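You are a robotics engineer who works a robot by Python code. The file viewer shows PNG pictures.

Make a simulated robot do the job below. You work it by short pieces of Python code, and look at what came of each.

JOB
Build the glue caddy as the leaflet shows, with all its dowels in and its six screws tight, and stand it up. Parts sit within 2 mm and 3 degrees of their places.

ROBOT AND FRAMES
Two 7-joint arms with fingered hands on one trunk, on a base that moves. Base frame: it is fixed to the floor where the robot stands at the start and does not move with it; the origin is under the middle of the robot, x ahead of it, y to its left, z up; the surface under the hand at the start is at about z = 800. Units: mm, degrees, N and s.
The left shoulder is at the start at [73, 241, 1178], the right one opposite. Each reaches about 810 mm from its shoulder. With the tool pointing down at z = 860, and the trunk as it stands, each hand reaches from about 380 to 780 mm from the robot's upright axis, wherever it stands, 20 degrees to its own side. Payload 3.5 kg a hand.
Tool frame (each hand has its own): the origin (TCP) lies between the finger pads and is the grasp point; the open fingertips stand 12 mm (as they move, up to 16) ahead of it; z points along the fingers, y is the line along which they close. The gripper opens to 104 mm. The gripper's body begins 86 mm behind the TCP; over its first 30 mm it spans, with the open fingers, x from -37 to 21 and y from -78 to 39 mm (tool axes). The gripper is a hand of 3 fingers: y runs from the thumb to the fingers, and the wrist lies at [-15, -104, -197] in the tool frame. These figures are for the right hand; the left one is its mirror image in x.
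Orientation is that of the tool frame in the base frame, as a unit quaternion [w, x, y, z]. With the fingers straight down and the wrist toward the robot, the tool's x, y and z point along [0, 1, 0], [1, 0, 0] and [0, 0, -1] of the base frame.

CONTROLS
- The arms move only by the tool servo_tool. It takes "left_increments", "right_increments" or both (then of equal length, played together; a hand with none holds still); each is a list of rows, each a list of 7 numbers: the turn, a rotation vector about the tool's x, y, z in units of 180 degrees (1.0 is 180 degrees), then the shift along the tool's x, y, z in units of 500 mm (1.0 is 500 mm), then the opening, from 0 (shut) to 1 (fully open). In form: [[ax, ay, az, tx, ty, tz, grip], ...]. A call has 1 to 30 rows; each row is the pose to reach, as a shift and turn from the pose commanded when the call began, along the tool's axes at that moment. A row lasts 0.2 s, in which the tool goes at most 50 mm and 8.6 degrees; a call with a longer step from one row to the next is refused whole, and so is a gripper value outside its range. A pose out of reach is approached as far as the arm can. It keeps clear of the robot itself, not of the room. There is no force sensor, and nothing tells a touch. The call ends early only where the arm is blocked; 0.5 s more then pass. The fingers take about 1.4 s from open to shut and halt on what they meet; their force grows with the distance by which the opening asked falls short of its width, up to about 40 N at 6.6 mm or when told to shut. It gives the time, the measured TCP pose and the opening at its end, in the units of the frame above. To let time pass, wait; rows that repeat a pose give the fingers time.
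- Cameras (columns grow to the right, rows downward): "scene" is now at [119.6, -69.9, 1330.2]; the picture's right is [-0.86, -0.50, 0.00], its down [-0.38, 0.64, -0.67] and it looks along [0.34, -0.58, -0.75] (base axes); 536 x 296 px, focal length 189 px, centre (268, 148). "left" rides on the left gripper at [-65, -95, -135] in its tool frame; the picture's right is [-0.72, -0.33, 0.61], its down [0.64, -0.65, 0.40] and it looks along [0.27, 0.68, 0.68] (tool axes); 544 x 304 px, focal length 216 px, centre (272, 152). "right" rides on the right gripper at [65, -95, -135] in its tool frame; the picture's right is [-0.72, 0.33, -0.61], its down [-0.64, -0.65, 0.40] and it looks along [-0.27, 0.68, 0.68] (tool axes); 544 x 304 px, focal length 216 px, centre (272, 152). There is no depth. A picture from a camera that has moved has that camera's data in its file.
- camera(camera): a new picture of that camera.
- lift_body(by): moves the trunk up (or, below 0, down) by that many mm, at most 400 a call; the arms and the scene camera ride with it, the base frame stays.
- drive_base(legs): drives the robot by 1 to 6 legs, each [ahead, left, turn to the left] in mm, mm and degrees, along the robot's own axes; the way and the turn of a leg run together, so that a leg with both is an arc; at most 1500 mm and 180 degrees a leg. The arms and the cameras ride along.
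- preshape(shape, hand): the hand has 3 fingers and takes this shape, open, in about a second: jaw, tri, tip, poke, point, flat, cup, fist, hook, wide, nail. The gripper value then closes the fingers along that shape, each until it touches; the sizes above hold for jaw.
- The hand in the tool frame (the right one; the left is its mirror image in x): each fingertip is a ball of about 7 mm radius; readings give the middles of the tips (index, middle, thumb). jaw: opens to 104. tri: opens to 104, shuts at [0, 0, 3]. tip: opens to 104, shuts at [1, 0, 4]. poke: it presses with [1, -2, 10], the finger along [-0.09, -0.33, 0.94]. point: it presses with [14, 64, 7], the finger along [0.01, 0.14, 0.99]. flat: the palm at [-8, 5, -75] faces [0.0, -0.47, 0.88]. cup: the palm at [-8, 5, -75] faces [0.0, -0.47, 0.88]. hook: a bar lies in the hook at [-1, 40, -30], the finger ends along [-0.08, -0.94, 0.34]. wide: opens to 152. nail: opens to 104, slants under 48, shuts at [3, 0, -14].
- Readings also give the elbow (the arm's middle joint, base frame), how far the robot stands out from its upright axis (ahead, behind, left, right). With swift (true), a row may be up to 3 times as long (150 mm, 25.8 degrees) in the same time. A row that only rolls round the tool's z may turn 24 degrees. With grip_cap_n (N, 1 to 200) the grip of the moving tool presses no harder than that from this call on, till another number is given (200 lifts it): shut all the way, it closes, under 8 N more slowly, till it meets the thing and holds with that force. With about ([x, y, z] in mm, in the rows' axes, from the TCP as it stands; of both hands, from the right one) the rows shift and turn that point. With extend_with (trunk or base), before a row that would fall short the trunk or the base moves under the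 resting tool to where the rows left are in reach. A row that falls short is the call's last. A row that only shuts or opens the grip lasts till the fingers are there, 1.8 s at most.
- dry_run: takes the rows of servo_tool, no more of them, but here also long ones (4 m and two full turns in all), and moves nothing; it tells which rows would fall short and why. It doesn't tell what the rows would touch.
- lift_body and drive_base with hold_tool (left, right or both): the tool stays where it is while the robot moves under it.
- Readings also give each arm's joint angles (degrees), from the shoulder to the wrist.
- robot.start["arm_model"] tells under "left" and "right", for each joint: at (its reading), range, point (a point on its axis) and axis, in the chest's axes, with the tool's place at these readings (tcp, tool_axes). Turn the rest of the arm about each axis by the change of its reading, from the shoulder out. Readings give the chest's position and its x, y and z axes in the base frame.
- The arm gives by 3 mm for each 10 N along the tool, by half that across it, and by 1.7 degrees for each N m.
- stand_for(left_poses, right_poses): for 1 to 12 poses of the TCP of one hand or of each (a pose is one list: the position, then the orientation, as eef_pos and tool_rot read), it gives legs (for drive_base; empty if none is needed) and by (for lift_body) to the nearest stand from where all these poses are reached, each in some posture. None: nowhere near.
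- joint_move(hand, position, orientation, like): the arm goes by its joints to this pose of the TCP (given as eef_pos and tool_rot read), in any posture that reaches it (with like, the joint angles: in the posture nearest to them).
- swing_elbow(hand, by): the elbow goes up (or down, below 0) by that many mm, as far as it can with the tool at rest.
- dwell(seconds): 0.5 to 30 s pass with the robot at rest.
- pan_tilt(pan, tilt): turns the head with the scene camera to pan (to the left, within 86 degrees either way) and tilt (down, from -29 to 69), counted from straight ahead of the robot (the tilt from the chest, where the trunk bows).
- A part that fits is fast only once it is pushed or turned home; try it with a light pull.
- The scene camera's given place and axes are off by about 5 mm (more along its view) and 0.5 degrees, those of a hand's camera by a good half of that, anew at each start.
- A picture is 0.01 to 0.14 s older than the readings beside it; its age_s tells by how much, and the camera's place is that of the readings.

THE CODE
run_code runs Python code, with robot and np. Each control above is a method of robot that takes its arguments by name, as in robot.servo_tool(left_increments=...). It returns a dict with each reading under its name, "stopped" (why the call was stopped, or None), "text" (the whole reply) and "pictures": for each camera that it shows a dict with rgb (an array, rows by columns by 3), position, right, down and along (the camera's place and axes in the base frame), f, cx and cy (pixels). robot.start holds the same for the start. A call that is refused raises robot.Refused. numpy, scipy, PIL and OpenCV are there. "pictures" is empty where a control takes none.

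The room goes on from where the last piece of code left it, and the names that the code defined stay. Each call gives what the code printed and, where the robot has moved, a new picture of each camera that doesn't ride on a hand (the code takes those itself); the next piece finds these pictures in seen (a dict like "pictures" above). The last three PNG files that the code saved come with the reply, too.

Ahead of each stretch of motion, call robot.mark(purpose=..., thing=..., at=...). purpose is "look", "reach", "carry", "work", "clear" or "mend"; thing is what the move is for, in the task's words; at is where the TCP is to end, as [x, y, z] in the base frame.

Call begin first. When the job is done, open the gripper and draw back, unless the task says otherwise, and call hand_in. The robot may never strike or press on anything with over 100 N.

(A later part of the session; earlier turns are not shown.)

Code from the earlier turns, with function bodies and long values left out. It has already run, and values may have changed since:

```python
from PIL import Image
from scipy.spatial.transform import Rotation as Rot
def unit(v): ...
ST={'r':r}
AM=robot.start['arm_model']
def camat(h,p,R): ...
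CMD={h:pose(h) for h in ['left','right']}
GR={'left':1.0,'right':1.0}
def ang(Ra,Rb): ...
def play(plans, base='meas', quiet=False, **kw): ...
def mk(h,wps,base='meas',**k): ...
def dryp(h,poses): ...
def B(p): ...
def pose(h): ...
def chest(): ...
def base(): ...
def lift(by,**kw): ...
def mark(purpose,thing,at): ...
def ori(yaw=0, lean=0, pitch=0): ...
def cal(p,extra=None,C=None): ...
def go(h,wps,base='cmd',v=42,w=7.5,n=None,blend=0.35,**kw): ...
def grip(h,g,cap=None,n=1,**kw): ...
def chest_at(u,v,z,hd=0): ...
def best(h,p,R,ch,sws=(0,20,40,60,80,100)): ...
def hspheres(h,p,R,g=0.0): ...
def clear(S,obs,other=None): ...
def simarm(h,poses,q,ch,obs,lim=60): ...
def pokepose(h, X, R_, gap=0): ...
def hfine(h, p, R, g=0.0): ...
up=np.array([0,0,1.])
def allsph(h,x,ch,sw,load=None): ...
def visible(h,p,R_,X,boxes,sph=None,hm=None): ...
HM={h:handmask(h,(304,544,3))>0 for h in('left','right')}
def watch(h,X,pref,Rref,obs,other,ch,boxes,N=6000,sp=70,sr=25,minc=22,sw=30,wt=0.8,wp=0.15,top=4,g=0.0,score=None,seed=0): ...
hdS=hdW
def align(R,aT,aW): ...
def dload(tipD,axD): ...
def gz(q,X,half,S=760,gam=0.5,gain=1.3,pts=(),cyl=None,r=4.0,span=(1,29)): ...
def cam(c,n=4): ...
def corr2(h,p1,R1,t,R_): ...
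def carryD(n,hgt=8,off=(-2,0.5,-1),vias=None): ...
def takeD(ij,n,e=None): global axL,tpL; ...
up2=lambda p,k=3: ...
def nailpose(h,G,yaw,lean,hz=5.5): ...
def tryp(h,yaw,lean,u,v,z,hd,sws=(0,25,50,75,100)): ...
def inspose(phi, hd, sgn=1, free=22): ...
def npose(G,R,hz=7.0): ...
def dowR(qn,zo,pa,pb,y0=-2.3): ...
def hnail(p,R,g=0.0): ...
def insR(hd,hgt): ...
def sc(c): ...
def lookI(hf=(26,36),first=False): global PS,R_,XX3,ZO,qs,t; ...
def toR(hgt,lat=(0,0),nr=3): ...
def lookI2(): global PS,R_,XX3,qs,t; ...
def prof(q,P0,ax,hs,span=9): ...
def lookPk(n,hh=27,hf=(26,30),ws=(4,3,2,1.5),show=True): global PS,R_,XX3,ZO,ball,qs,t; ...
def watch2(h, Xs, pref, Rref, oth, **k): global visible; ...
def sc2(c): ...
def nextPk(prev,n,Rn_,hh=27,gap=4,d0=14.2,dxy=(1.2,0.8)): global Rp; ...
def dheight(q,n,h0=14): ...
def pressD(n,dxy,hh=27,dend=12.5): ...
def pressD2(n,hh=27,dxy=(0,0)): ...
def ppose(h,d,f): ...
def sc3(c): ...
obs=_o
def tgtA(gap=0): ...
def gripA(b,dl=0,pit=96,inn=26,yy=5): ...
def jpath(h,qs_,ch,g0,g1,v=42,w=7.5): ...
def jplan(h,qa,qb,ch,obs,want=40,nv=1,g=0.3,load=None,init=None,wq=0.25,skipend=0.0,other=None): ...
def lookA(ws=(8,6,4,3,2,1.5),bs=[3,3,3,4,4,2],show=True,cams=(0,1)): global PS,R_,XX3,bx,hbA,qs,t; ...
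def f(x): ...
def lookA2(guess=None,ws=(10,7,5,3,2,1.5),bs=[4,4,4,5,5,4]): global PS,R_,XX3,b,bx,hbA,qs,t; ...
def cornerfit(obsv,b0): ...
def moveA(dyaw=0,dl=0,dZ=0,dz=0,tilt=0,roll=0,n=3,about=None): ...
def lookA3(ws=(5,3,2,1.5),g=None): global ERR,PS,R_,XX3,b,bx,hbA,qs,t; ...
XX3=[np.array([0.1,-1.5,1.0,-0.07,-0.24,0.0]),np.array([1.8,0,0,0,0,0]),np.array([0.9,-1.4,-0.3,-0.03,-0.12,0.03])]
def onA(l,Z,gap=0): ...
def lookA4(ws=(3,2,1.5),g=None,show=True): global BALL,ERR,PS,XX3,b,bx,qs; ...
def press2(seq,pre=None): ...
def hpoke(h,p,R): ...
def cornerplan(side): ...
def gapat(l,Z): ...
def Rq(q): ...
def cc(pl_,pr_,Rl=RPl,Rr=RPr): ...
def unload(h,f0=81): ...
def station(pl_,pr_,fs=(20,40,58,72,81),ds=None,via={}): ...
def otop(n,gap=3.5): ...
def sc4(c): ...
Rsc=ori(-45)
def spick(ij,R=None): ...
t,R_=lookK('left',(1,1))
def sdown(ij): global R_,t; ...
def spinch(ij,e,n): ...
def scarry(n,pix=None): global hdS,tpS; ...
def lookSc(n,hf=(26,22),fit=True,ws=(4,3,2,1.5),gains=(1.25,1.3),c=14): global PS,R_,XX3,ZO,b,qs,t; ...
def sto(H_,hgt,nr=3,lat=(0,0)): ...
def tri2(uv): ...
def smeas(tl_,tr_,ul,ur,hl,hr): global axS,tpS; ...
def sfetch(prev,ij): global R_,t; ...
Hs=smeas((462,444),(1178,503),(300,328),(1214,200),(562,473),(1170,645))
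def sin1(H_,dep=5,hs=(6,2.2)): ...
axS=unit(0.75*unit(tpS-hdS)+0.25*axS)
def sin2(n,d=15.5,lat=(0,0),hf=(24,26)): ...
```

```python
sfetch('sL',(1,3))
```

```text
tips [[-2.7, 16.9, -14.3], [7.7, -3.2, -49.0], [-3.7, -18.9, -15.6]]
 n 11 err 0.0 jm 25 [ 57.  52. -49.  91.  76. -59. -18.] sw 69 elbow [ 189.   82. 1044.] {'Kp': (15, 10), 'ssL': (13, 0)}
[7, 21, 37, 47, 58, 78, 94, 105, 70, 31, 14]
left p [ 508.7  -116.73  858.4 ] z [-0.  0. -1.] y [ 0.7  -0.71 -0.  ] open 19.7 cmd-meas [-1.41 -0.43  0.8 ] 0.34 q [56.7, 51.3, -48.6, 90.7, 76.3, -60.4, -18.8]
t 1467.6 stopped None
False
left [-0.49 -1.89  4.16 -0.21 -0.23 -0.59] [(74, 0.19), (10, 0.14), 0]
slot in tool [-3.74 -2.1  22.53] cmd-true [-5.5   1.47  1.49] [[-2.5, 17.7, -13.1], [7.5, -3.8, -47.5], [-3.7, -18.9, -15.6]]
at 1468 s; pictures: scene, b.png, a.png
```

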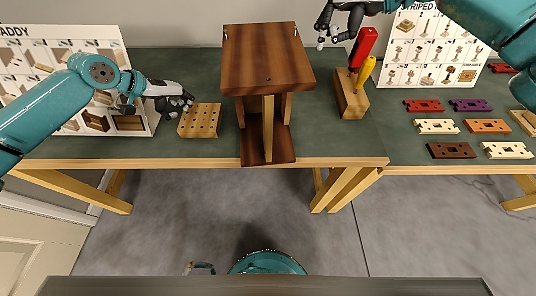

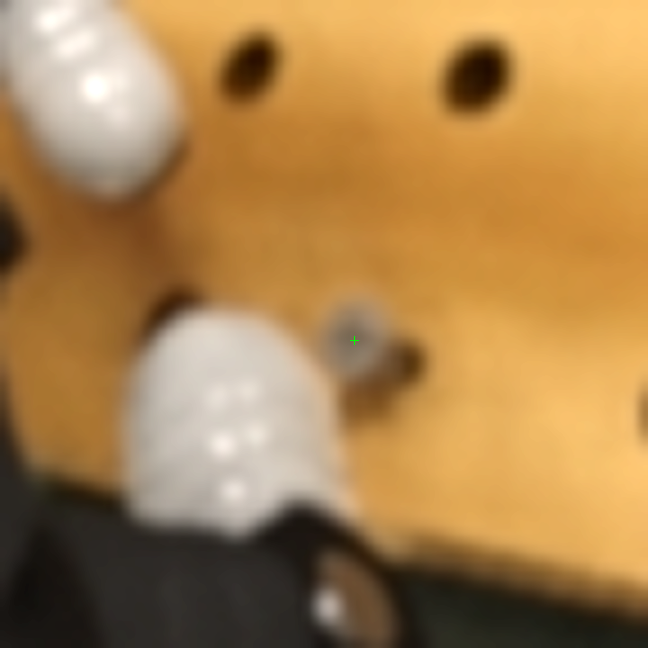

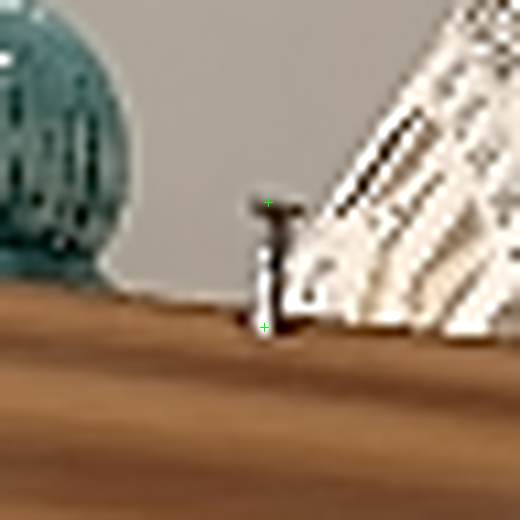

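```python
e=sdown((1,3)); print(e)
assert np.abs(e-[-2.8,-1,-6]).max()<3
spinch((1,3),e,'sh')
for Rx in (Rsc,ori(-45,0,6),ori(-65,0,6)):
    tp0=np.array([-3,-6,20.]); ps=otop('sh')+up*11-Rx@tp0; p0=CMD['left'][0]
    W=[(np.array([p0[0]-10,-160,1030.]),Rsc,0.0),(np.array([440,-255,1150.]),Rx,0.0),(ps+[5,25,22],Rx,0.0),(ps,Rx,0.0),(ps-up*32,Rx,0.0)]
    PL=mk('left',W,'cmd'); q=simarm('left',PL,np.array(ST['r']['left_joint angles']),chest(),obs,lim=25); print(dryp('left',PL))
```

```text
left [-1.05 -2.86  5.41 -0.32 -0.25 -0.52] [(76, 0.22), (12, 0.17), 0]
slot in tool [-1.4   0.71 -5.19] cmd-true [-3.27  1.25  0.99] [[-2.5, 17.7, -13.1], [7.5, -3.8, -47.5], [-3.7, -18.9, -15.6]]
[-1.4   0.71 -5.19]
tips [[-4.1, 6.7, -13.8], [8.3, -3.2, -49.4], [-1.6, -12.7, -15.4]]
3.6
1.1 [[-4.7, 4.6, -13.9], [8.0, -3.9, -54.9], [-3.5, -11.1, -15.0]]
 n 14 err 0.0 jm 19 [ 93.  21. -59. 116.  70. -93.  42.] sw 67 elbow [ 316.  -58. 1148.] {'A': (3, 13)}
every row is in reach
left fingertips at the last pose, as now bent (base frame): [[214.0, -506.0, 1103.0], [221.0, -493.0, 1144.0], [208.0, -491.0, 1104.0]]
None
 n 14 err 0.0 jm 22 [ 90.  24. -57. 121.  65. -89.  44.] sw 66 elbow [ 310.  -42. 1136.] {'H': (24, 13), 'A': (1, 13)}
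every row is in reach
left fingertips at the last pose, as now bent (base frame): [[212.0, -503.0, 1104.0], [218.0, -486.0, 1144.0], [207.0, -488.0, 1103.0]]
None
 n 14 err 0.0 jm 27 [ 87.  25. -54. 115.  78. -82.  19.] sw 62 elbow [ 305.  -34. 1123.] {'H': (24, 13), 'A': (1, 13)}
every row is in reach
left fingertips at the last pose, as now bent (base frame): [[210.0, -503.0, 1104.0], [221.0, -489.0, 1144.0], [210.0, -487.0, 1103.0]]
None
at 1472 s; pictures: scene, b.png, a.png
```

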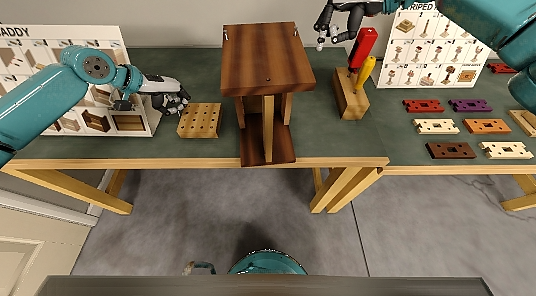

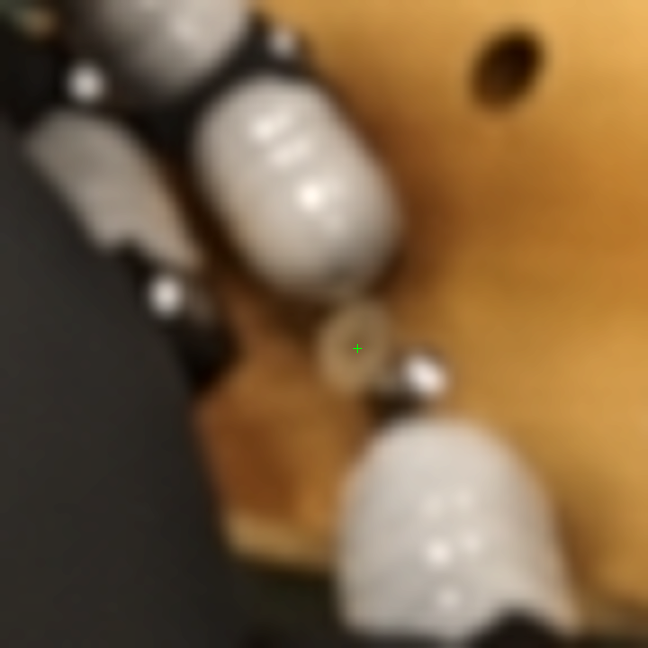

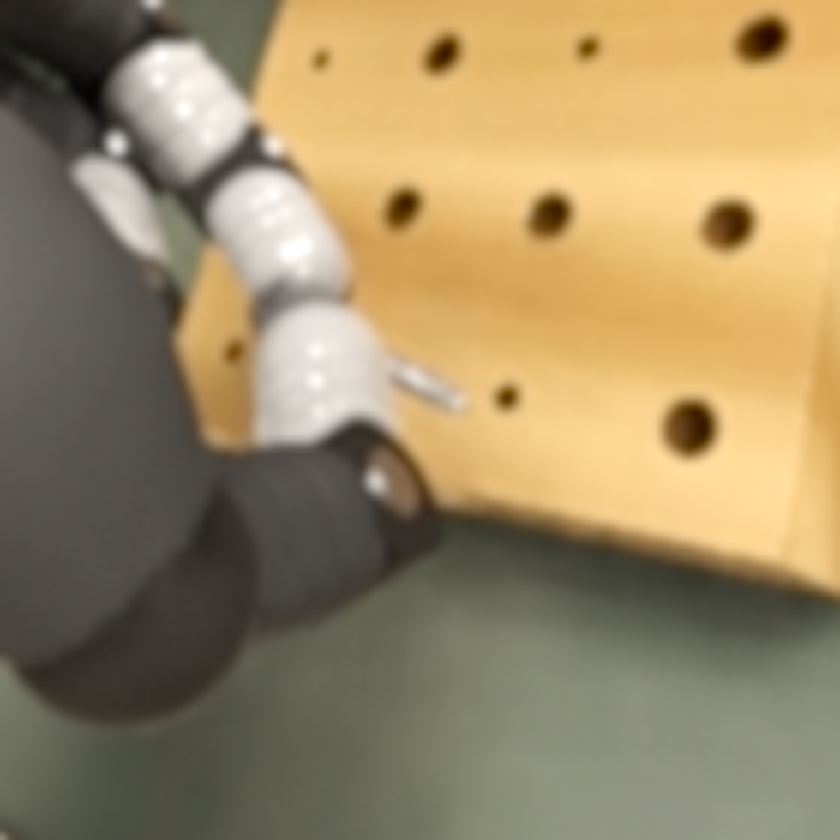

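```python
Rx=ori(-48,0,5.5); tpS=np.array([-3,-6.2,19.5]); ps=otop('sh')+up*11-Rx@tpS+[-2,-1,0]; p0=CMD['left'][0]
W=[(np.array([p0[0]-15,-160,1030.]),Rsc,0.0),(np.array([432,-258,1148.]),Rx,0.0),(ps+[5,25,20],Rx,0.0),(ps,Rx,0.0)]
PL=mk('left',W,'cmd'); load=np.array([[*tpS,3]])
cl=[round(min(clear(np.vstack([hfine('left',*x),np.c_[x[0]+load[:,:3]@x[1].T,load[:,3]]]),obs).values())) for x in PL]; print(cl); assert min(cl)>5
r=play({'left':PL},'cmd'); print('short' in r['text'],r['left_fingertips'])
Xh=lookSc('sh',hf=(30,44),c=20)
```

```text
[23, 61, 98, 91, 79, 64, 55, 49, 43, 32, 30, 19, 8]
left p [ 382.12 -383.25 1121.  ] z [ 0.06 -0.07 -1.  ] y [ 0.66 -0.74  0.09] open 0.0 cmd-meas [-0.19 -2.46 -0.3 ] 0.64 q [92.9, 22.5, -53.8, 117.7, 71.6, -91.0, 39.3]
t 1476.1 stopped None
False [[-4.7, 4.6, -13.9], [7.5, -2.7, -54.0], [-3.0, -10.1, -15.1]]
gaps [np.float64(3.9), np.float64(3.3), np.float64(3.6)] tip-hole [-0.65  0.91 11.88] cmd-true [-1.74 -3.05 -1.01]
at 1476 s; pictures: scene, a.png
```

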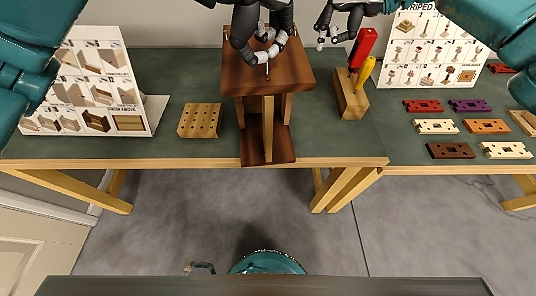

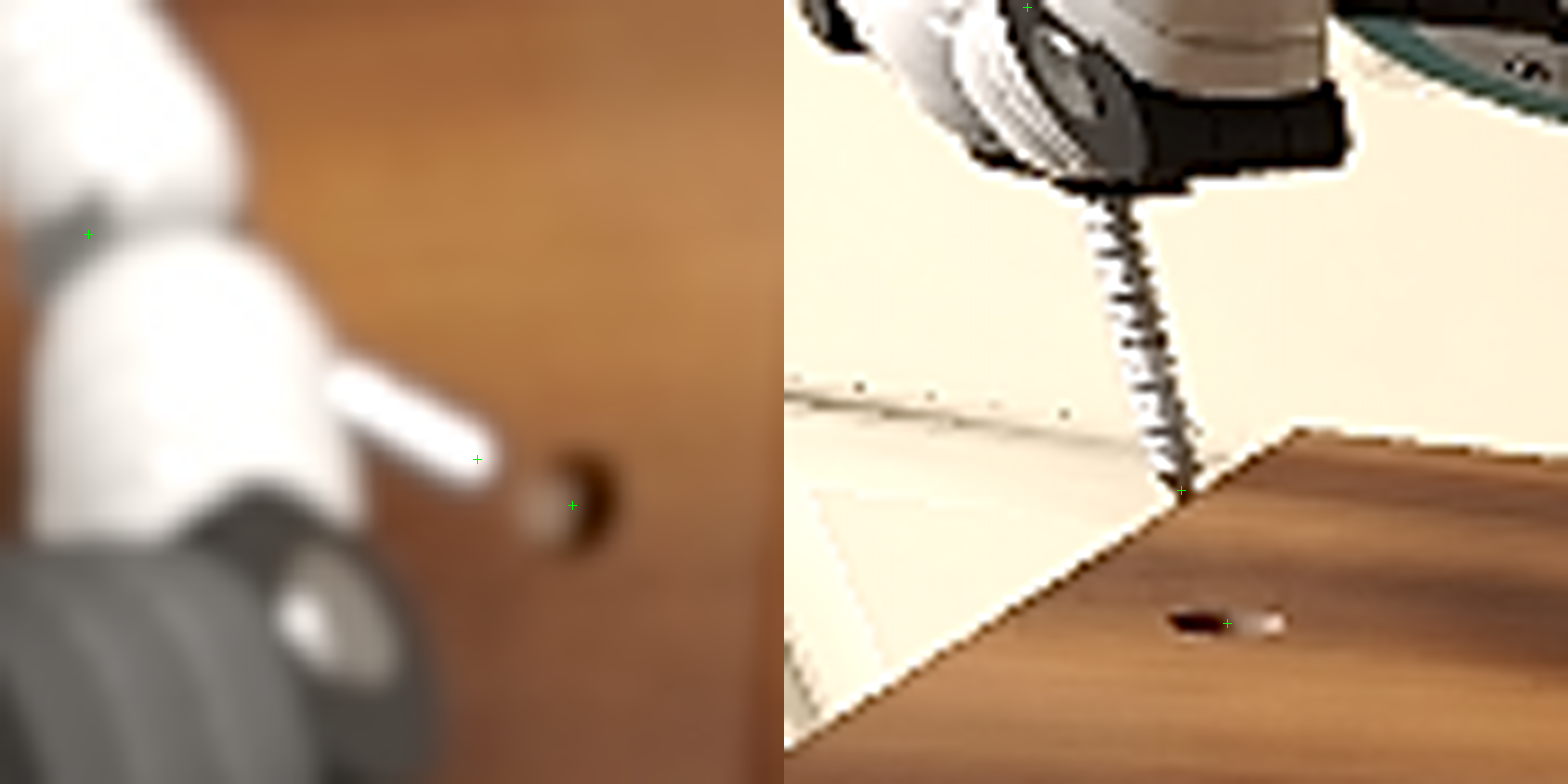

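```python
Hs=smeas((478,461),(1181,496),(345,385),(1108,210),(571,505),(1228,624))
axS=unit(0.6*unit(tpS-hdS)+0.4*axS); print(R_@axS)
assert np.degrees(np.arccos(-(R_@axS)[2]))<8
sin1(Hs); Xh=lookSc('sh',hf=(22,40),c=12,fit=False)
```

```text
tip [-3.  -6.2 19.9] axis world [-0.07  0.01 -1.  ] tip-hole [-0.67  0.89 11.5 ] hole-model [ 0.06 -0.03 -0.04]
[-0.03 -0.   -1.  ]
1.8163207713141236
gaps [np.float64(3.9), np.float64(3.3), np.float64(3.6)] tip-hole [ 2.   -2.17 -3.4 ] cmd-true [-3.62 -0.91 -2.67]
at 1478 s; pictures: scene, a.png
```

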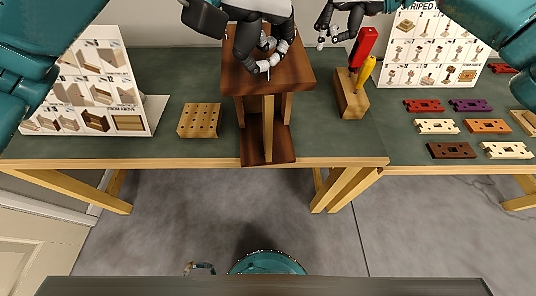

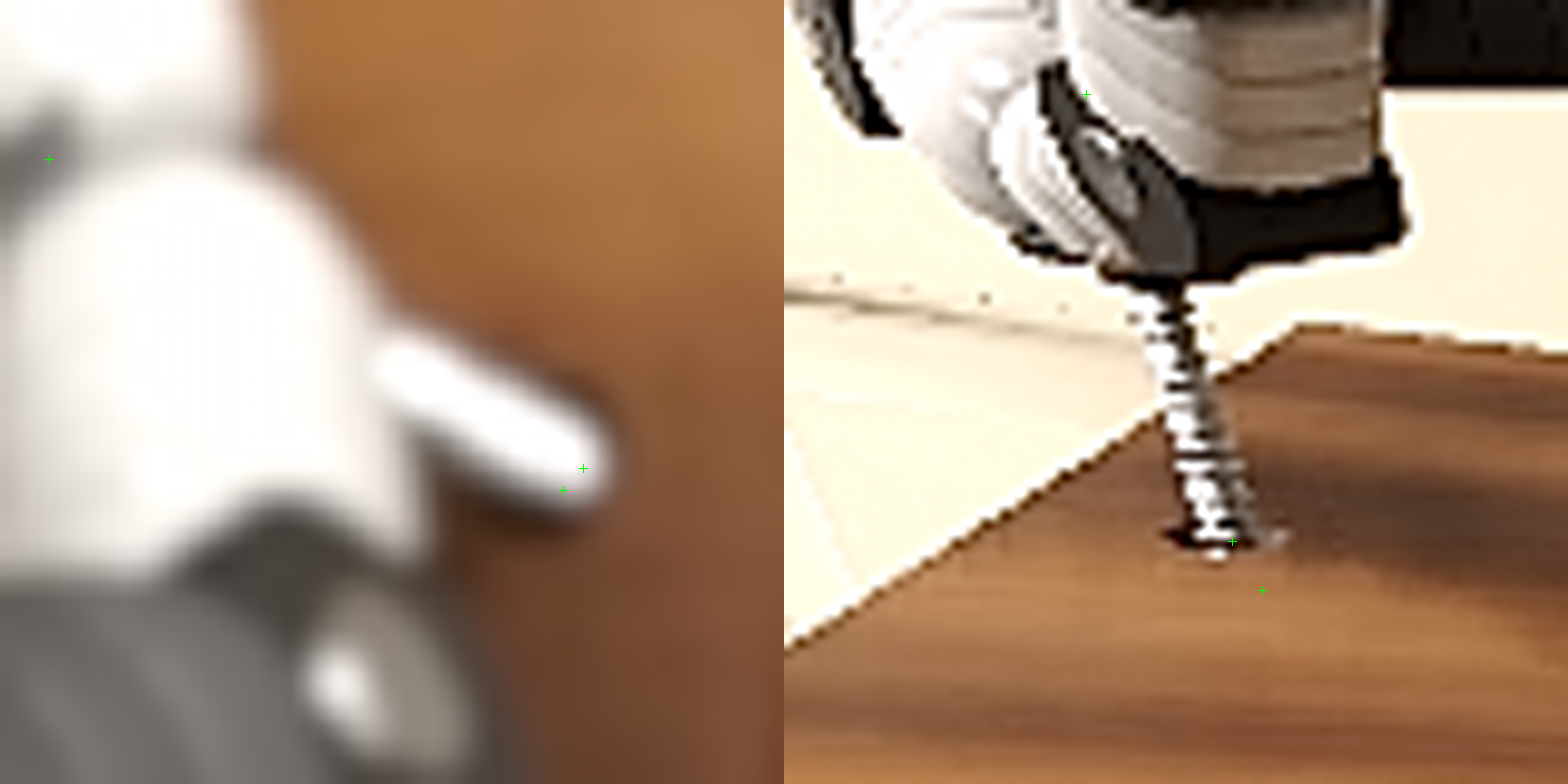

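```python
import inspect
print(pose('left')[0],CMD['left'][0],pose('right')[0],GR)
```

```text
[ 382.89 -385.74 1107.1 ] [ 381.95 -386.61 1104.35] [ 547.55 -505.53 1049.8 ] {'left': 0, 'right': 0.0}
at 1478 s; pictures: none, as the robot has not moved
```

```python
mark('carry','screw',CMD['left'][0]-up*17)
X=sin2('sh',16.5,lat=(-0.5,0.8),hf=(24,40))
```

```text
0.0 [[-4.7, 4.6, -13.9], [8.0, -2.6, -53.0], [-3.0, -10.1, -15.1]]
gaps [np.float64(3.9), np.float64(3.3), np.float64(3.6)] tip-hole [  0.17  -0.39 -22.3 ] cmd-true [-2.29 -1.91 -0.27]
at 1479 s; pictures: scene, a.png
```

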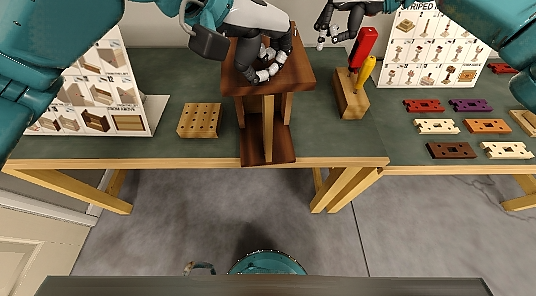

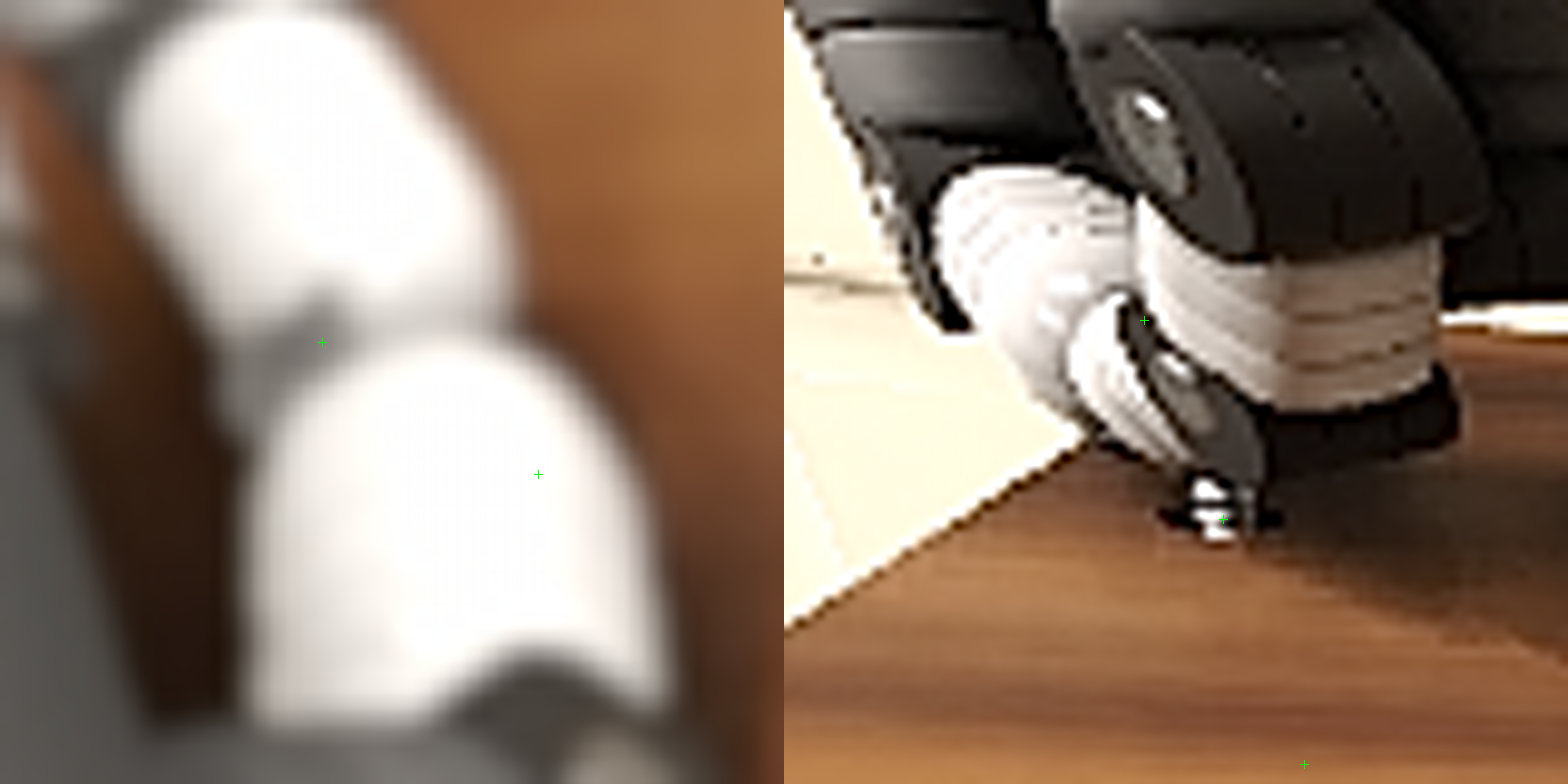

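```python
pl,Rl=CMD['left']; mark('clear','screw',pl+up*34)
grip('left',0.2,quiet=True)
r=go('left',[(pl+up*34,Rl,0.2)])
pr_=cal(cam('right',10),XX3[1]); pl_=cal(cam('left',10),XX3[0])
Image.fromarray(np.hstack([gz(pr_,otop('sh')+up*8,30,S=600,gam=0.8,gain=1.1,pts=[otop('sh'),otop('sh')+up*15])[0],gz(pl_,otop('sh')+up*8,30,S=600,gam=0.8,gain=1.1,pts=[otop('sh'),otop('sh')+up*15])[0]])).save('a.png')
Image.fromarray(pr_['rgb']).resize((1088,608)).save('b.png')
print(pose('left')[0],otop('sh'),otop('sR'),otop('sL'))
```

```text
tips [[-3.1, 17.7, -12.7], [8.9, -4.3, -47.5], [-1.7, -18.5, -14.8]]
left p [ 382.8  -384.16 1123.  ] z [ 0.09 -0.07 -0.99] y [ 0.66 -0.74  0.12] open 21.0 cmd-meas [-1.35 -1.65 -1.15] 0.6 q [94.3, 22.9, -54.9, 118.6, 70.7, -90.2, 40.0]
t 1480.8 stopped None
[ 382.8  -384.16 1123.  ] [ 378.82 -383.51 1089.7 ] [ 522.52 -439.72 1089.7 ] [ 507.6  -298.51 1089.7 ]
at 1481 s; pictures: scene, a.png, b.png
```

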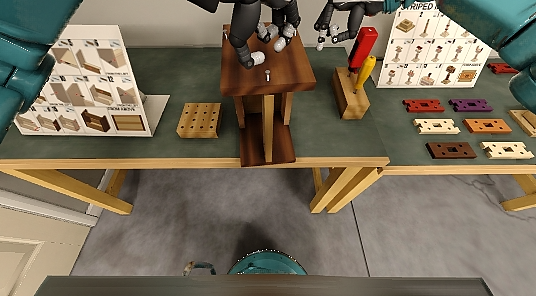

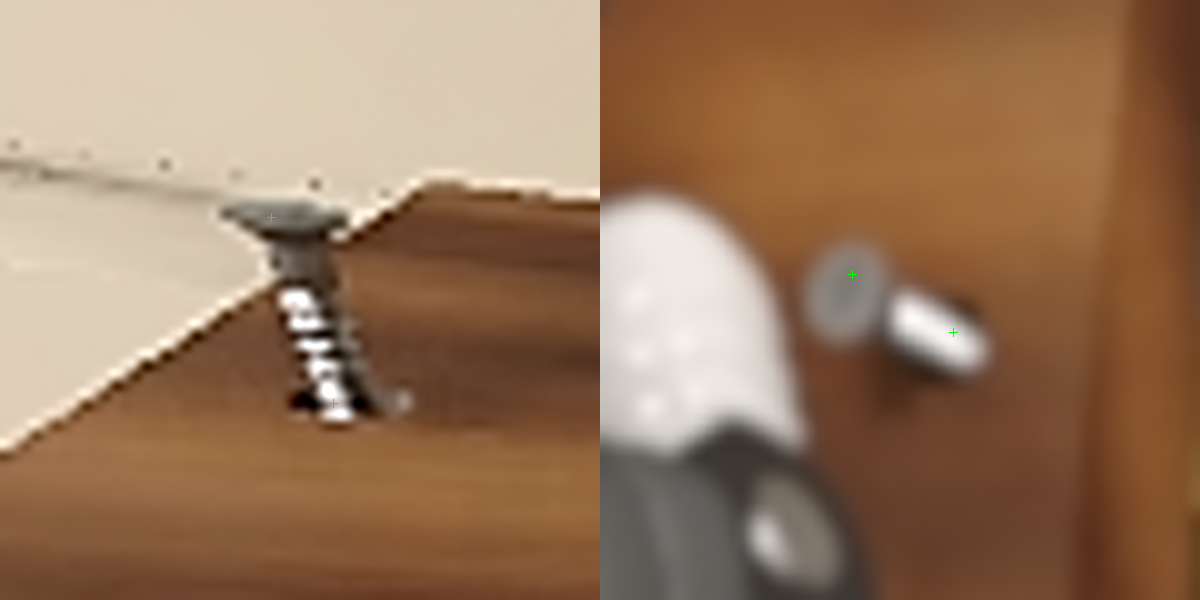

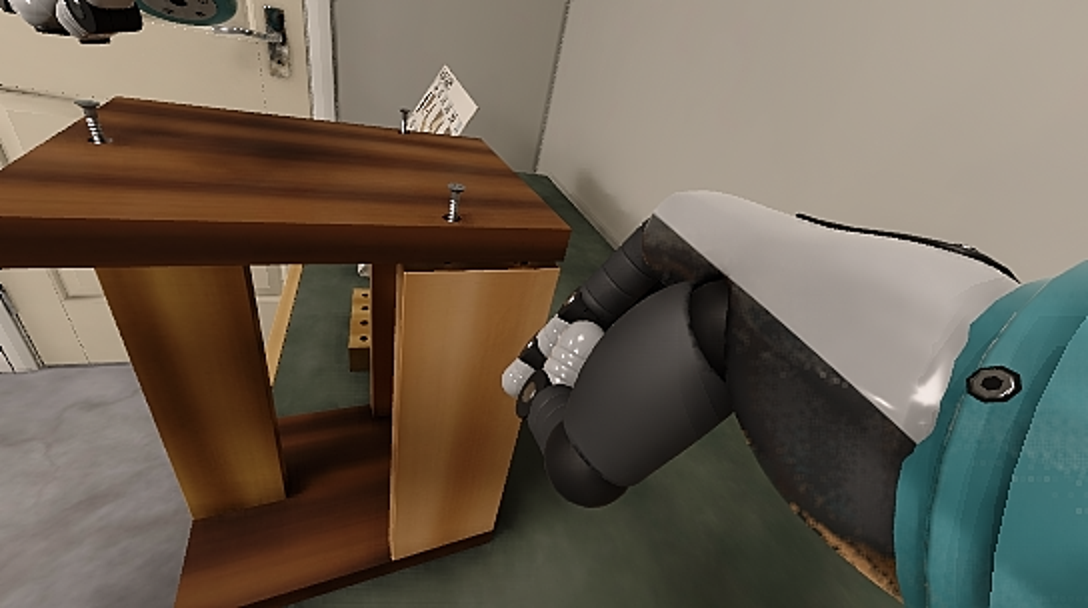

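```python
import linecache,re
ks=sorted([k for k in linecache.cache if re.match(r'code\d+$',k)],key=lambda k:int(k[4:]))
hit=[k for k in ks if any(w in ''.join(linecache.cache[k][2]) for w in ('drvtop(','lookDrv(','blockpose('))]
print(hit,ks[-1])
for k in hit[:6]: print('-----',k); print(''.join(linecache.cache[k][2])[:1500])
```

```text
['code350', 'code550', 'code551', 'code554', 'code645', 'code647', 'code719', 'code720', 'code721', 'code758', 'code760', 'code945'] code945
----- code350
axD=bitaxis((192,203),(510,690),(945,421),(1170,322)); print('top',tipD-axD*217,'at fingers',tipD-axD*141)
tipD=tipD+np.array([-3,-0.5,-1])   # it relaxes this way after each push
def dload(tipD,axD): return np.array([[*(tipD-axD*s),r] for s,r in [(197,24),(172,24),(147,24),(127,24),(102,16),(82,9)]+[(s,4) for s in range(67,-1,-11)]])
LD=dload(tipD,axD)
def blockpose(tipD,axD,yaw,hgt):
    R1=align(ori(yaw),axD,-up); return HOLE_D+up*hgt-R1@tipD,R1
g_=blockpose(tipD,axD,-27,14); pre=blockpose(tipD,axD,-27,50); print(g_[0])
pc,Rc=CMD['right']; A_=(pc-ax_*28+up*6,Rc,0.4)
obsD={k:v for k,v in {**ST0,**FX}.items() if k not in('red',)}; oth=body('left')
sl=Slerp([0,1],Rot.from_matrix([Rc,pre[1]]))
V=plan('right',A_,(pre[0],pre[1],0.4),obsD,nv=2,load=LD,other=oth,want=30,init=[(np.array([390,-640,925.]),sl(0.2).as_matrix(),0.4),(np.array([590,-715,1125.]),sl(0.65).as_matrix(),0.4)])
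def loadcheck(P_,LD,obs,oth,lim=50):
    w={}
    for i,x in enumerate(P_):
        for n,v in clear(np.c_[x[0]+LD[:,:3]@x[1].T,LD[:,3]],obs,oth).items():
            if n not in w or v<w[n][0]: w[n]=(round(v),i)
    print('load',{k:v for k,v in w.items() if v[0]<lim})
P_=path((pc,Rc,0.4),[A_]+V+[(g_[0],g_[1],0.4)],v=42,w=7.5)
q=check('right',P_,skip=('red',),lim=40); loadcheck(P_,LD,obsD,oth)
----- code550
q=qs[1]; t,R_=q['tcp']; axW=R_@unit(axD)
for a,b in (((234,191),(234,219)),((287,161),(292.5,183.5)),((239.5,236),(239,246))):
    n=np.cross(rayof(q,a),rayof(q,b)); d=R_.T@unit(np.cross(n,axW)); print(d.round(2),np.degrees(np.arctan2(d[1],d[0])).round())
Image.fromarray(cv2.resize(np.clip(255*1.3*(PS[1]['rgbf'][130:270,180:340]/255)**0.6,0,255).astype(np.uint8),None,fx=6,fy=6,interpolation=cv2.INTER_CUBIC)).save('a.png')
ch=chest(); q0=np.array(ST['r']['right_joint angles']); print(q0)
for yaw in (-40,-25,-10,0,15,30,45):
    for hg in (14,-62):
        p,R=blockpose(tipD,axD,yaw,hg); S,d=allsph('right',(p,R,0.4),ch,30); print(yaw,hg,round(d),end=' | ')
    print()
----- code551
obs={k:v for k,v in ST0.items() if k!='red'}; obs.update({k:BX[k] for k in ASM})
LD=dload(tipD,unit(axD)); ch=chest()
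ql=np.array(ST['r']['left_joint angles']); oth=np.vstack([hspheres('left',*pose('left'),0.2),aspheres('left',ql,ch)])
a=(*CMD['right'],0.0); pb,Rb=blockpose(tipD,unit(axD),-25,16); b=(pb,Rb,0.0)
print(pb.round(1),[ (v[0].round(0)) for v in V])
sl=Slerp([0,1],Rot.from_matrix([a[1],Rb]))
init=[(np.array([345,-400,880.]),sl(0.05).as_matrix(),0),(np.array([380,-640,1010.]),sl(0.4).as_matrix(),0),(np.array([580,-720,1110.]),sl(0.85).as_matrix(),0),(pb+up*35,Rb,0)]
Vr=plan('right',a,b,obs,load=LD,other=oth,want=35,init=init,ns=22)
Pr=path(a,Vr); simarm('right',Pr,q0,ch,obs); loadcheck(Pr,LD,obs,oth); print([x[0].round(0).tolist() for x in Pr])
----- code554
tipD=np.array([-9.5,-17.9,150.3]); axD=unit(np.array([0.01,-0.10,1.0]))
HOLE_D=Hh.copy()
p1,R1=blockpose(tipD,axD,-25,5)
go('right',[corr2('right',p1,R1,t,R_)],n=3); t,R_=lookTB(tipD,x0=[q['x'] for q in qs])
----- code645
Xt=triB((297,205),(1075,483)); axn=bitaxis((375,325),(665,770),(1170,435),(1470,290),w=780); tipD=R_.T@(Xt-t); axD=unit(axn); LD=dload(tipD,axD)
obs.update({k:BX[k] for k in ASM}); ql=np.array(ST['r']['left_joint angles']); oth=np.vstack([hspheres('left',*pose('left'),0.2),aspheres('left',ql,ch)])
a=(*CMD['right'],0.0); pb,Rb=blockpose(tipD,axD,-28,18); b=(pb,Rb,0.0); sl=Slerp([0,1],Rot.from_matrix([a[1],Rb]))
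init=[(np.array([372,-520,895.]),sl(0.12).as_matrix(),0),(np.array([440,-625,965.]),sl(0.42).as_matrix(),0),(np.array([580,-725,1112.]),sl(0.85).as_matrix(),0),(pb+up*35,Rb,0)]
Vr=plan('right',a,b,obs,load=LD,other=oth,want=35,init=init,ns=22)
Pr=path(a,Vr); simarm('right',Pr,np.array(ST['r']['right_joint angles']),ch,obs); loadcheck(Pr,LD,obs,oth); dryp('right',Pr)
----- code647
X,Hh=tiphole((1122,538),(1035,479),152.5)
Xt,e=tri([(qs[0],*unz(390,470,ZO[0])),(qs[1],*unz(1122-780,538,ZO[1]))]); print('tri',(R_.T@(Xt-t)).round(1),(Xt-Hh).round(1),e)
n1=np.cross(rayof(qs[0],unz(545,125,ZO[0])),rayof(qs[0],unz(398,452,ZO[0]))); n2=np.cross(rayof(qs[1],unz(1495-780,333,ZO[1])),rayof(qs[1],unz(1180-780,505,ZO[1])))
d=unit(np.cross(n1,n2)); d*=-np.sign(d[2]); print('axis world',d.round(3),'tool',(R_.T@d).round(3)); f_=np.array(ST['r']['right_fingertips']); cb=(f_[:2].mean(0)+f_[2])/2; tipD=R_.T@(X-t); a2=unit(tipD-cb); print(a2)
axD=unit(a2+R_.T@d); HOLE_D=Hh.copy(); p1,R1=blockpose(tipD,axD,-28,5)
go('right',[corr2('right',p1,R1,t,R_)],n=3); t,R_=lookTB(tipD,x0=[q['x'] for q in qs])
at 1481 s; pictures: none, as the robot has not moved
```

```python
bp,bh=base(); print(bp,bh,ST['r']['trunk travel left (down, up)'],chest()[0])
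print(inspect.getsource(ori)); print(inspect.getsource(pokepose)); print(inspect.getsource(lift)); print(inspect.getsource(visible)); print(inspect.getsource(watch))
def vpose(n,yaw,L,tipD=np.array([0,0,160.]),axD=np.array([0,0,1.])):
    R1=align(ori(yaw),axD,-up); return otop(n)+up*L-R1@tipD,R1
for zc in (1380,1440,1500):
    ch=chest_at(bp[0],bp[1],zc,bh); print('chest',zc)
    for yaw in (-20,10,40,70):
        o=[]
        for n in ('sR','sL','sh'):
            p,R=vpose(n,yaw,15); bb=best('right',p,R,ch,sws=(20,50,80)); o.append((n,round(allsph('right',(p,R,0.3),ch,30)[1]),(bb[0][0],bb[0][1],bb[0][2].astype(int).tolist()) if bb else None))
        print('  ',yaw,o)
```

```text
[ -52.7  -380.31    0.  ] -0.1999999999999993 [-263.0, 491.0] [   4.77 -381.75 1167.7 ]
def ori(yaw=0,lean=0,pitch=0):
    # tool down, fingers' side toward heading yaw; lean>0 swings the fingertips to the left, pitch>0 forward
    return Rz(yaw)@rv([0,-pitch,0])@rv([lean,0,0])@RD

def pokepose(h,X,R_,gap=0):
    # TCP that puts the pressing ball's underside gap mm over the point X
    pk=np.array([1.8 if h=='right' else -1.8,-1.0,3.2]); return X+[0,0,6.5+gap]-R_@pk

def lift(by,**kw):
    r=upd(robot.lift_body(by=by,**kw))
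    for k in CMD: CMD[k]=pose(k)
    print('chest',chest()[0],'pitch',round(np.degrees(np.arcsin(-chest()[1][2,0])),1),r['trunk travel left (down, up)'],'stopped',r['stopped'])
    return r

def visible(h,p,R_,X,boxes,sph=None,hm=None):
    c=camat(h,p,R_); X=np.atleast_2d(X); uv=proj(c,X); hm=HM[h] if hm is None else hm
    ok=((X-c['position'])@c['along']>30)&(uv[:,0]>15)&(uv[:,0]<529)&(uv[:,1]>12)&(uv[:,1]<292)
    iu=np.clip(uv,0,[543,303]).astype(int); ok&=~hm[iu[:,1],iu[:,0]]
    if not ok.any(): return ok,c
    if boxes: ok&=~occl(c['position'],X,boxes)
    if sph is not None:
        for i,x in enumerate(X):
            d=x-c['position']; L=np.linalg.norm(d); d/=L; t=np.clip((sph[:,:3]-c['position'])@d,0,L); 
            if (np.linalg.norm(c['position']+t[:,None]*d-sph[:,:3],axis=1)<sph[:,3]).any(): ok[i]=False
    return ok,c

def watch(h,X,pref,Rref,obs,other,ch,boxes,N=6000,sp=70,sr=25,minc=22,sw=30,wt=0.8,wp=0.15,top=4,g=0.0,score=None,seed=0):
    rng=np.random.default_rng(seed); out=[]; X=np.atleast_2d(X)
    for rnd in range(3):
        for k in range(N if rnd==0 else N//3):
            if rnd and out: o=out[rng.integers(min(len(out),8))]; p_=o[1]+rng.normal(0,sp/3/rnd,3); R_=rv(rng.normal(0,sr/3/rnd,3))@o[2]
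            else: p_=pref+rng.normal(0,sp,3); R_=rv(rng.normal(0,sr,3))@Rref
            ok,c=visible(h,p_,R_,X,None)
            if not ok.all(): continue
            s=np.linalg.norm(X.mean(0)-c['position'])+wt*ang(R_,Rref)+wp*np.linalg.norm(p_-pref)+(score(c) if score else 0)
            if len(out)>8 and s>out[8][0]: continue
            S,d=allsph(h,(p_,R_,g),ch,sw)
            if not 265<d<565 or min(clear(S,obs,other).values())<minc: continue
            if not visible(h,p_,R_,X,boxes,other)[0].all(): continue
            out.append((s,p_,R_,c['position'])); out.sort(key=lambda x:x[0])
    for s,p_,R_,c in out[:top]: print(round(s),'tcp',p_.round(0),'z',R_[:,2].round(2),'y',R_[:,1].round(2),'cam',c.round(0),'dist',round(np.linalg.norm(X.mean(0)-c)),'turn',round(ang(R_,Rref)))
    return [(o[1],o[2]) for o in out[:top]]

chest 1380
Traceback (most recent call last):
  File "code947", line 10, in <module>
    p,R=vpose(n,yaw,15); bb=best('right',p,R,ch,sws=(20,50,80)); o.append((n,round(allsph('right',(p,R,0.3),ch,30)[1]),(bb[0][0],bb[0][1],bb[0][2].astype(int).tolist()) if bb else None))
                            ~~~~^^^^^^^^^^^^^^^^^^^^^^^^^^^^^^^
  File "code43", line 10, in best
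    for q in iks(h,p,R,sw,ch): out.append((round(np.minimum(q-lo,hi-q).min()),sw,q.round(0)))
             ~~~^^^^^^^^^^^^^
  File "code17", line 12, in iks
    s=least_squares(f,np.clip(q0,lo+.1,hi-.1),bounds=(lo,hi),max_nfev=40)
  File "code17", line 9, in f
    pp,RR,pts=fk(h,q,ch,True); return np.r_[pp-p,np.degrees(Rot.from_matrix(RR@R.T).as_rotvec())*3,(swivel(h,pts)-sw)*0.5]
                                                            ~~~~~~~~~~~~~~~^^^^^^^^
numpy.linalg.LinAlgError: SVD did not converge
at 1481 s; pictures: none, as the robot has not moved
```

```python
def vpose(n,yaw,L,tipD=np.array([0,0,160.]),axD=np.array([1e-6,0,1.])):
    R0=ori(yaw); R1=Rot.align_vectors([-up],[R0@unit(axD)])[0].as_matrix()@R0; return otop(n)+up*L-R1@tipD,R1
print(vpose('sR',10,15), AM['right']['range'])
for zc in (1380,1440,1500):
    ch=chest_at(bp[0],bp[1],zc,bh); print('chest',zc)
    for yaw in (-20,10,40,70):
        o=[]
        for n in ('sR','sL','sh'):
            p,R=vpose(n,yaw,15); bb=best('right',p,R,ch,sws=(20,50,80)); o.append((n,round(allsph('right',(p,R,0.3),ch,30)[1]),(bb[0][0],bb[0][1],bb[0][2].astype(int).tolist()) if bb else None))
        print('  ',yaw,o)
```

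```text
(array([ 522.52, -439.72, 1264.7 ]), array([[-0.17,  0.98,  0.  ],
       [ 0.98,  0.17, -0.  ],
       [-0.  , -0.  , -1.  ]])) [[-66.0, 170.0], [-23.0, 147.0], [-147.0, 147.0], [2.0, 144.0], [-164.0, 164.0], [-115.0, 115.0], [-172.0, 172.0]]
chest 1380
   -20 [('sR', 488, (16, 80, [95, 11, -77, 78, 51, -99, 79])), ('sL', 550, (7, 80, [98, -16, -76, 50, 48, -97, 79])), ('sh', 399, None)]
   10 [('sR', 471, (34, 80, [95, 20, -76, 84, 61, -81, 52])), ('sL', 520, (19, 80, [96, -4, -77, 65, 56, -83, 57])), ('sh', 369, (15, 80, [93, 17, -74, 113, 59, -100, 78]))]
   40 [('sR', 487, (47, 80, [96, 24, -77, 78, 80, -68, 15])), ('sL', 522, (25, 80, [96, 2, -77, 64, 73, -69, 23])), ('sh', 371, (32, 80, [93, 26, -74, 112, 70, -79, 46]))]
   70 [('sR', 530, (43, 80, [97, 20, -78, 61, 105, -71, -31])), ('sL', 555, (22, 80, [98, -1, -77, 47, 98, -68, -23])), ('sh', 406, (41, 80, [94, 28, -75, 103, 90, -68, 6]))]
chest 1440
   -20 [('sR', 485, (21, 80, [89, 12, -80, 79, 47, -94, 81])), ('sL', 547, (8, 80, [91, -15, -80, 52, 45, -93, 83])), ('sh', 394, (1, 80, [87, 8, -81, 106, 52, -114, 106]))]
   10 [('sR', 468, (39, 80, [88, 21, -79, 85, 55, -76, 54])), ('sL', 517, (20, 80, [90, -3, -80, 67, 52, -78, 60])), ('sh', 363, (20, 80, [86, 19, -79, 115, 51, -95, 80]))]
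   40 [('sR', 484, (48, 80, [88, 25, -79, 79, 75, -63, 15])), ('sL', 519, (26, 80, [90, 3, -80, 66, 69, -64, 25])), ('sh', 366, (30, 80, [86, 27, -78, 114, 61, -74, 47]))]
   70 [('sR', 528, (43, 80, [90, 20, -79, 62, 102, -65, -33])), ('sL', 552, (22, 80, [91, -1, -80, 49, 96, -62, -24])), ('sh', 401, (40, 80, [87, 29, -78, 104, 84, -63, 5]))]
chest 1500
   -20 [('sR', 489, (26, 80, [82, 12, -83, 77, 43, -89, 84])), ('sL', 551, (8, 80, [84, -15, -84, 50, 42, -87, 85])), ('sh', 398, (6, 80, [81, 9, -86, 105, 45, -109, 108]))]
   10 [('sR', 472, (44, 80, [81, 21, -81, 83, 50, -71, 55])), ('sL', 521, (20, 80, [83, -3, -84, 65, 47, -73, 62])), ('sh', 367, (25, 80, [80, 19, -85, 113, 43, -90, 81]))]
   40 [('sR', 489, (47, 80, [82, 24, -80, 78, 71, -57, 14])), ('sL', 523, (25, 80, [83, 2, -83, 64, 65, -58, 25])), ('sh', 371, (31, 80, [79, 27, -83, 113, 53, -69, 47]))]
   70 [('sR', 532, (43, 80, [83, 20, -80, 60, 100, -60, -36])), ('sL', 556, (22, 80, [85, -1, -82, 46, 96, -57, -28])), ('sh', 406, (41, 80, [79, 29, -81, 103, 78, -58, 3]))]
at 1481 s; pictures: none, as the robot has not moved
```

```python
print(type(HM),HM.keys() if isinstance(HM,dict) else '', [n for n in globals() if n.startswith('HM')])
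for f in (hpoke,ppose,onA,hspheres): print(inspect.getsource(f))
pl_=cam('left',2)
Image.fromarray(np.hstack([pl_['rgb'],np.dstack([HM['left']*255]*3).astype(np.uint8)])).save('a.png')
```

```text
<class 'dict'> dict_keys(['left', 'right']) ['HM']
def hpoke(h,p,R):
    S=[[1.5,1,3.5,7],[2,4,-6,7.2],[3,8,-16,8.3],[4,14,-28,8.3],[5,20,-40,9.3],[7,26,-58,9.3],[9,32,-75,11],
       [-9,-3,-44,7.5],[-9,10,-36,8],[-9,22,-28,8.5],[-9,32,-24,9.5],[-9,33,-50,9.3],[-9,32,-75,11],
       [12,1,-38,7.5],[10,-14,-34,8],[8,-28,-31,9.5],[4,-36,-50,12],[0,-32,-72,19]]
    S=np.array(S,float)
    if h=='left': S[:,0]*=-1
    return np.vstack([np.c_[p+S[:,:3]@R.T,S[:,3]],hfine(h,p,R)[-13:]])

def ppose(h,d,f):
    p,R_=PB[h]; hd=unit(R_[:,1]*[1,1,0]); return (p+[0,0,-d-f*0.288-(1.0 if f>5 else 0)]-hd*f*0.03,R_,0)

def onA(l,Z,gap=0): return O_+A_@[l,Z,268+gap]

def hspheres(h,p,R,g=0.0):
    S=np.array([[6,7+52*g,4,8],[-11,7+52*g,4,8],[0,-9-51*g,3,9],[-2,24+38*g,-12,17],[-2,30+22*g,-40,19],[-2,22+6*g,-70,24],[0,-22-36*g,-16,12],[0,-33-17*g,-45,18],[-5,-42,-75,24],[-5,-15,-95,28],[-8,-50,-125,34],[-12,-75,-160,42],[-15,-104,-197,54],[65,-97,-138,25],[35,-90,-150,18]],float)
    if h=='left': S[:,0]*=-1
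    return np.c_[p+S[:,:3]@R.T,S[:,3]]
at 1481 s; pictures: a.png
```

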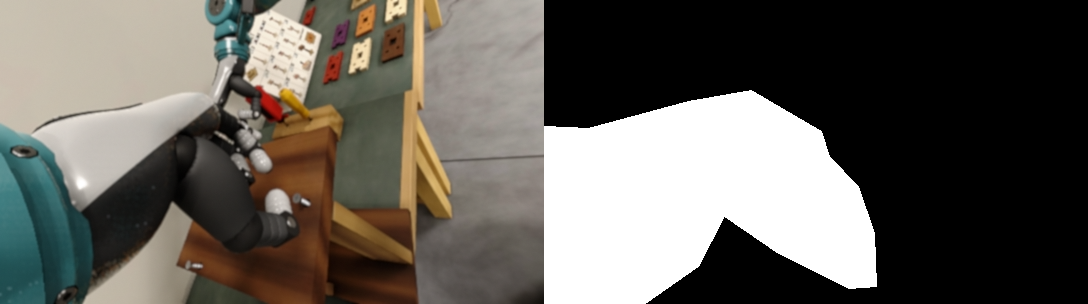

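```python
obs['ssh']=(otop('sh')+up*10,np.eye(3),(9,9,20))
chV=chest_at(bp[0],bp[1],1380,bh); ld0=dload(np.array([0,0,160.]),np.array([0,0,1.]))
def drvS(n,L,yaw=40): return allsph('right',(*vpose(n,yaw,L),0.35),chV,80,ld0)[0]
def searchL(names,N=40000,seed=0,top=6,yawR=40):
    rng=np.random.default_rng(seed); out=[]
    Xs=np.array([otop(n)+up*d for n in names for d in (0,15,45)]); oth=np.vstack([drvS(n,L,yawR) for n in names for L in (-4,15,35)])
    scr={k:obs[k] for k in ('ssR','ssL','ssh')}
    for k in range(N):
        l=rng.uniform(-60,68); Z=rng.uniform(12,195); yaw=rng.uniform(-120,0); pit=rng.uniform(10,55); le=rng.uniform(-25,25)
        R=ori(yaw,le,pit); p=pokepose('left',onA(l,Z,3.5),R)
        ok,c=visible('left',p,R,Xs,None)
        if not ok.all(): continue
        D=[np.linalg.norm(otop(n)+up*15-c['position']) for n in names]
        az=[]
        for n in names:
            pr,Rr=vpose(n,yawR,15); a=unit((camat('right',pr,Rr)['position']-otop(n))*[1,1,0]); b_=unit((c['position']-otop(n))*[1,1,0]); az.append(abs(np.cross(a,b_)[2]))
        el=np.degrees(np.arcsin((c['position'][2]-1105)/min(D)))
        s=max(D)/min(az)+0.8*abs(pit-25)+0.8*abs(le)+0.8*abs(el-25)
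        if len(out)>top and s>out[top][0]: continue
        S,d=allsph('left',(p,R,0),chV,70); Sp=hpoke('left',p,R)
        if not 275<d<555: continue
        c1=clear(np.vstack([Sp,S[-6:]]),scr,oth); c2=clear(Sp[2:],{'A':obs['A']})['A']
        if min(c1.values())<18 or c2<6: continue
        out.append((s,l,Z,yaw,le,pit,np.round(D),np.round(az,2),round(el),round(d),{k:round(v) for k,v in c1.items()},c['position'].round())); out.sort(key=lambda x:x[0])
    for o in out[:top]: print(np.round(o[:6]),*o[6:])
    return out
o_all=searchL(['sR','sL','sh'])
print(); o_1=searchL(['sR'],N=15000,top=3); print(); o_2=searchL(['sL'],N=15000,top=3); print(); o_3=searchL(['sh'],N=15000,top=3)
```

```text
[776.   2.  61. -36.  16.  36.] [202. 183.  54.] [0.47 0.27 0.54] 33 414 {'ssR': 58, 'ssL': 50, 'ssh': 25, 'other': 20} [ 338. -362. 1134.]
[875.  -8.  78. -26.  -1.  37.] [215. 197.  71.] [0.45 0.25 0.45] 39 407 {'ssR': 52, 'ssL': 57, 'ssh': 43, 'other': 23} [ 327. -363. 1149.]
[1028.   -6.   70.  -29.   -1.   39.] [211. 186.  68.] [0.5  0.21 0.65] 36 414 {'ssR': 53, 'ssL': 50, 'ssh': 38, 'other': 25} [ 334. -352. 1145.]
[1109.   10.   63.  -34.    9.   32.] [209. 180.  71.] [0.53 0.19 0.76] 42 411 {'ssR': 66, 'ssL': 42, 'ssh': 41, 'other': 20} [ 341. -347. 1153.]
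[1228.    6.   59.  -35.   10.   38.] [208. 175.  65.] [0.55 0.17 0.79] 31 416 {'ssR': 64, 'ssL': 41, 'ssh': 34, 'other': 19} [ 342. -343. 1138.]
[1264.    1.   62.  -46.   19.   27.] [209. 175.  72.] [0.56 0.17 0.83] 41 419 {'ssR': 53, 'ssL': 48, 'ssh': 42, 'other': 23} [ 344. -342. 1152.]

[206. -57.  13. -56.  -4.  38.] [159.] [0.86] 16 536 {'ssR': 33, 'ssL': 26, 'ssh': 65, 'other': 21} [ 433. -316. 1150.]
[209. -38.  29. -64.  -5.  25.] [186.] [0.91] 26 543 {'ssR': 30, 'ssL': 43, 'ssh': 104, 'other': 19} [ 440. -295. 1186.]
[212. -31.  20. -62.  -2.  28.] [186.] [0.91] 22 535 {'ssR': 41, 'ssL': 36, 'ssh': 99, 'other': 29} [ 437. -290. 1175.]

[216.  66.  12. -39. -23.  43.] [143.] [0.82] 15 524 {'ssR': 131, 'ssL': 21, 'ssh': 168, 'other': 24} [ 418. -193. 1142.]
[ 216.   49.  116. -110.   13.   30.] [171.] [0.88] 17 529 {'ssR': 109, 'ssL': 41, 'ssh': 73, 'other': 19} [ 416. -163. 1155.]
[ 220.   54.  124. -113.   13.   26.] [177.] [0.87] 19 523 {'ssR': 116, 'ssL': 49, 'ssh': 65, 'other': 25} [ 413. -160. 1163.]

[104. -19.  66. -40.  -3.  38.] [78.] [0.94] 36 441 {'ssR': 39, 'ssL': 44, 'ssh': 48, 'other': 33} [ 352. -326. 1150.]
[104.   6.  59. -35.  10.  38.] [65.] [0.79] 31 416 {'ssR': 64, 'ssL': 41, 'ssh': 34, 'other': 29} [ 342. -343. 1138.]
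[105.  -9.  63. -51.  14.  33.] [78.] [0.93] 31 430 {'ssR': 48, 'ssL': 45, 'ssh': 47, 'other': 39} [ 349. -324. 1144.]
at 1481 s; pictures: none, as the robot has not moved
```

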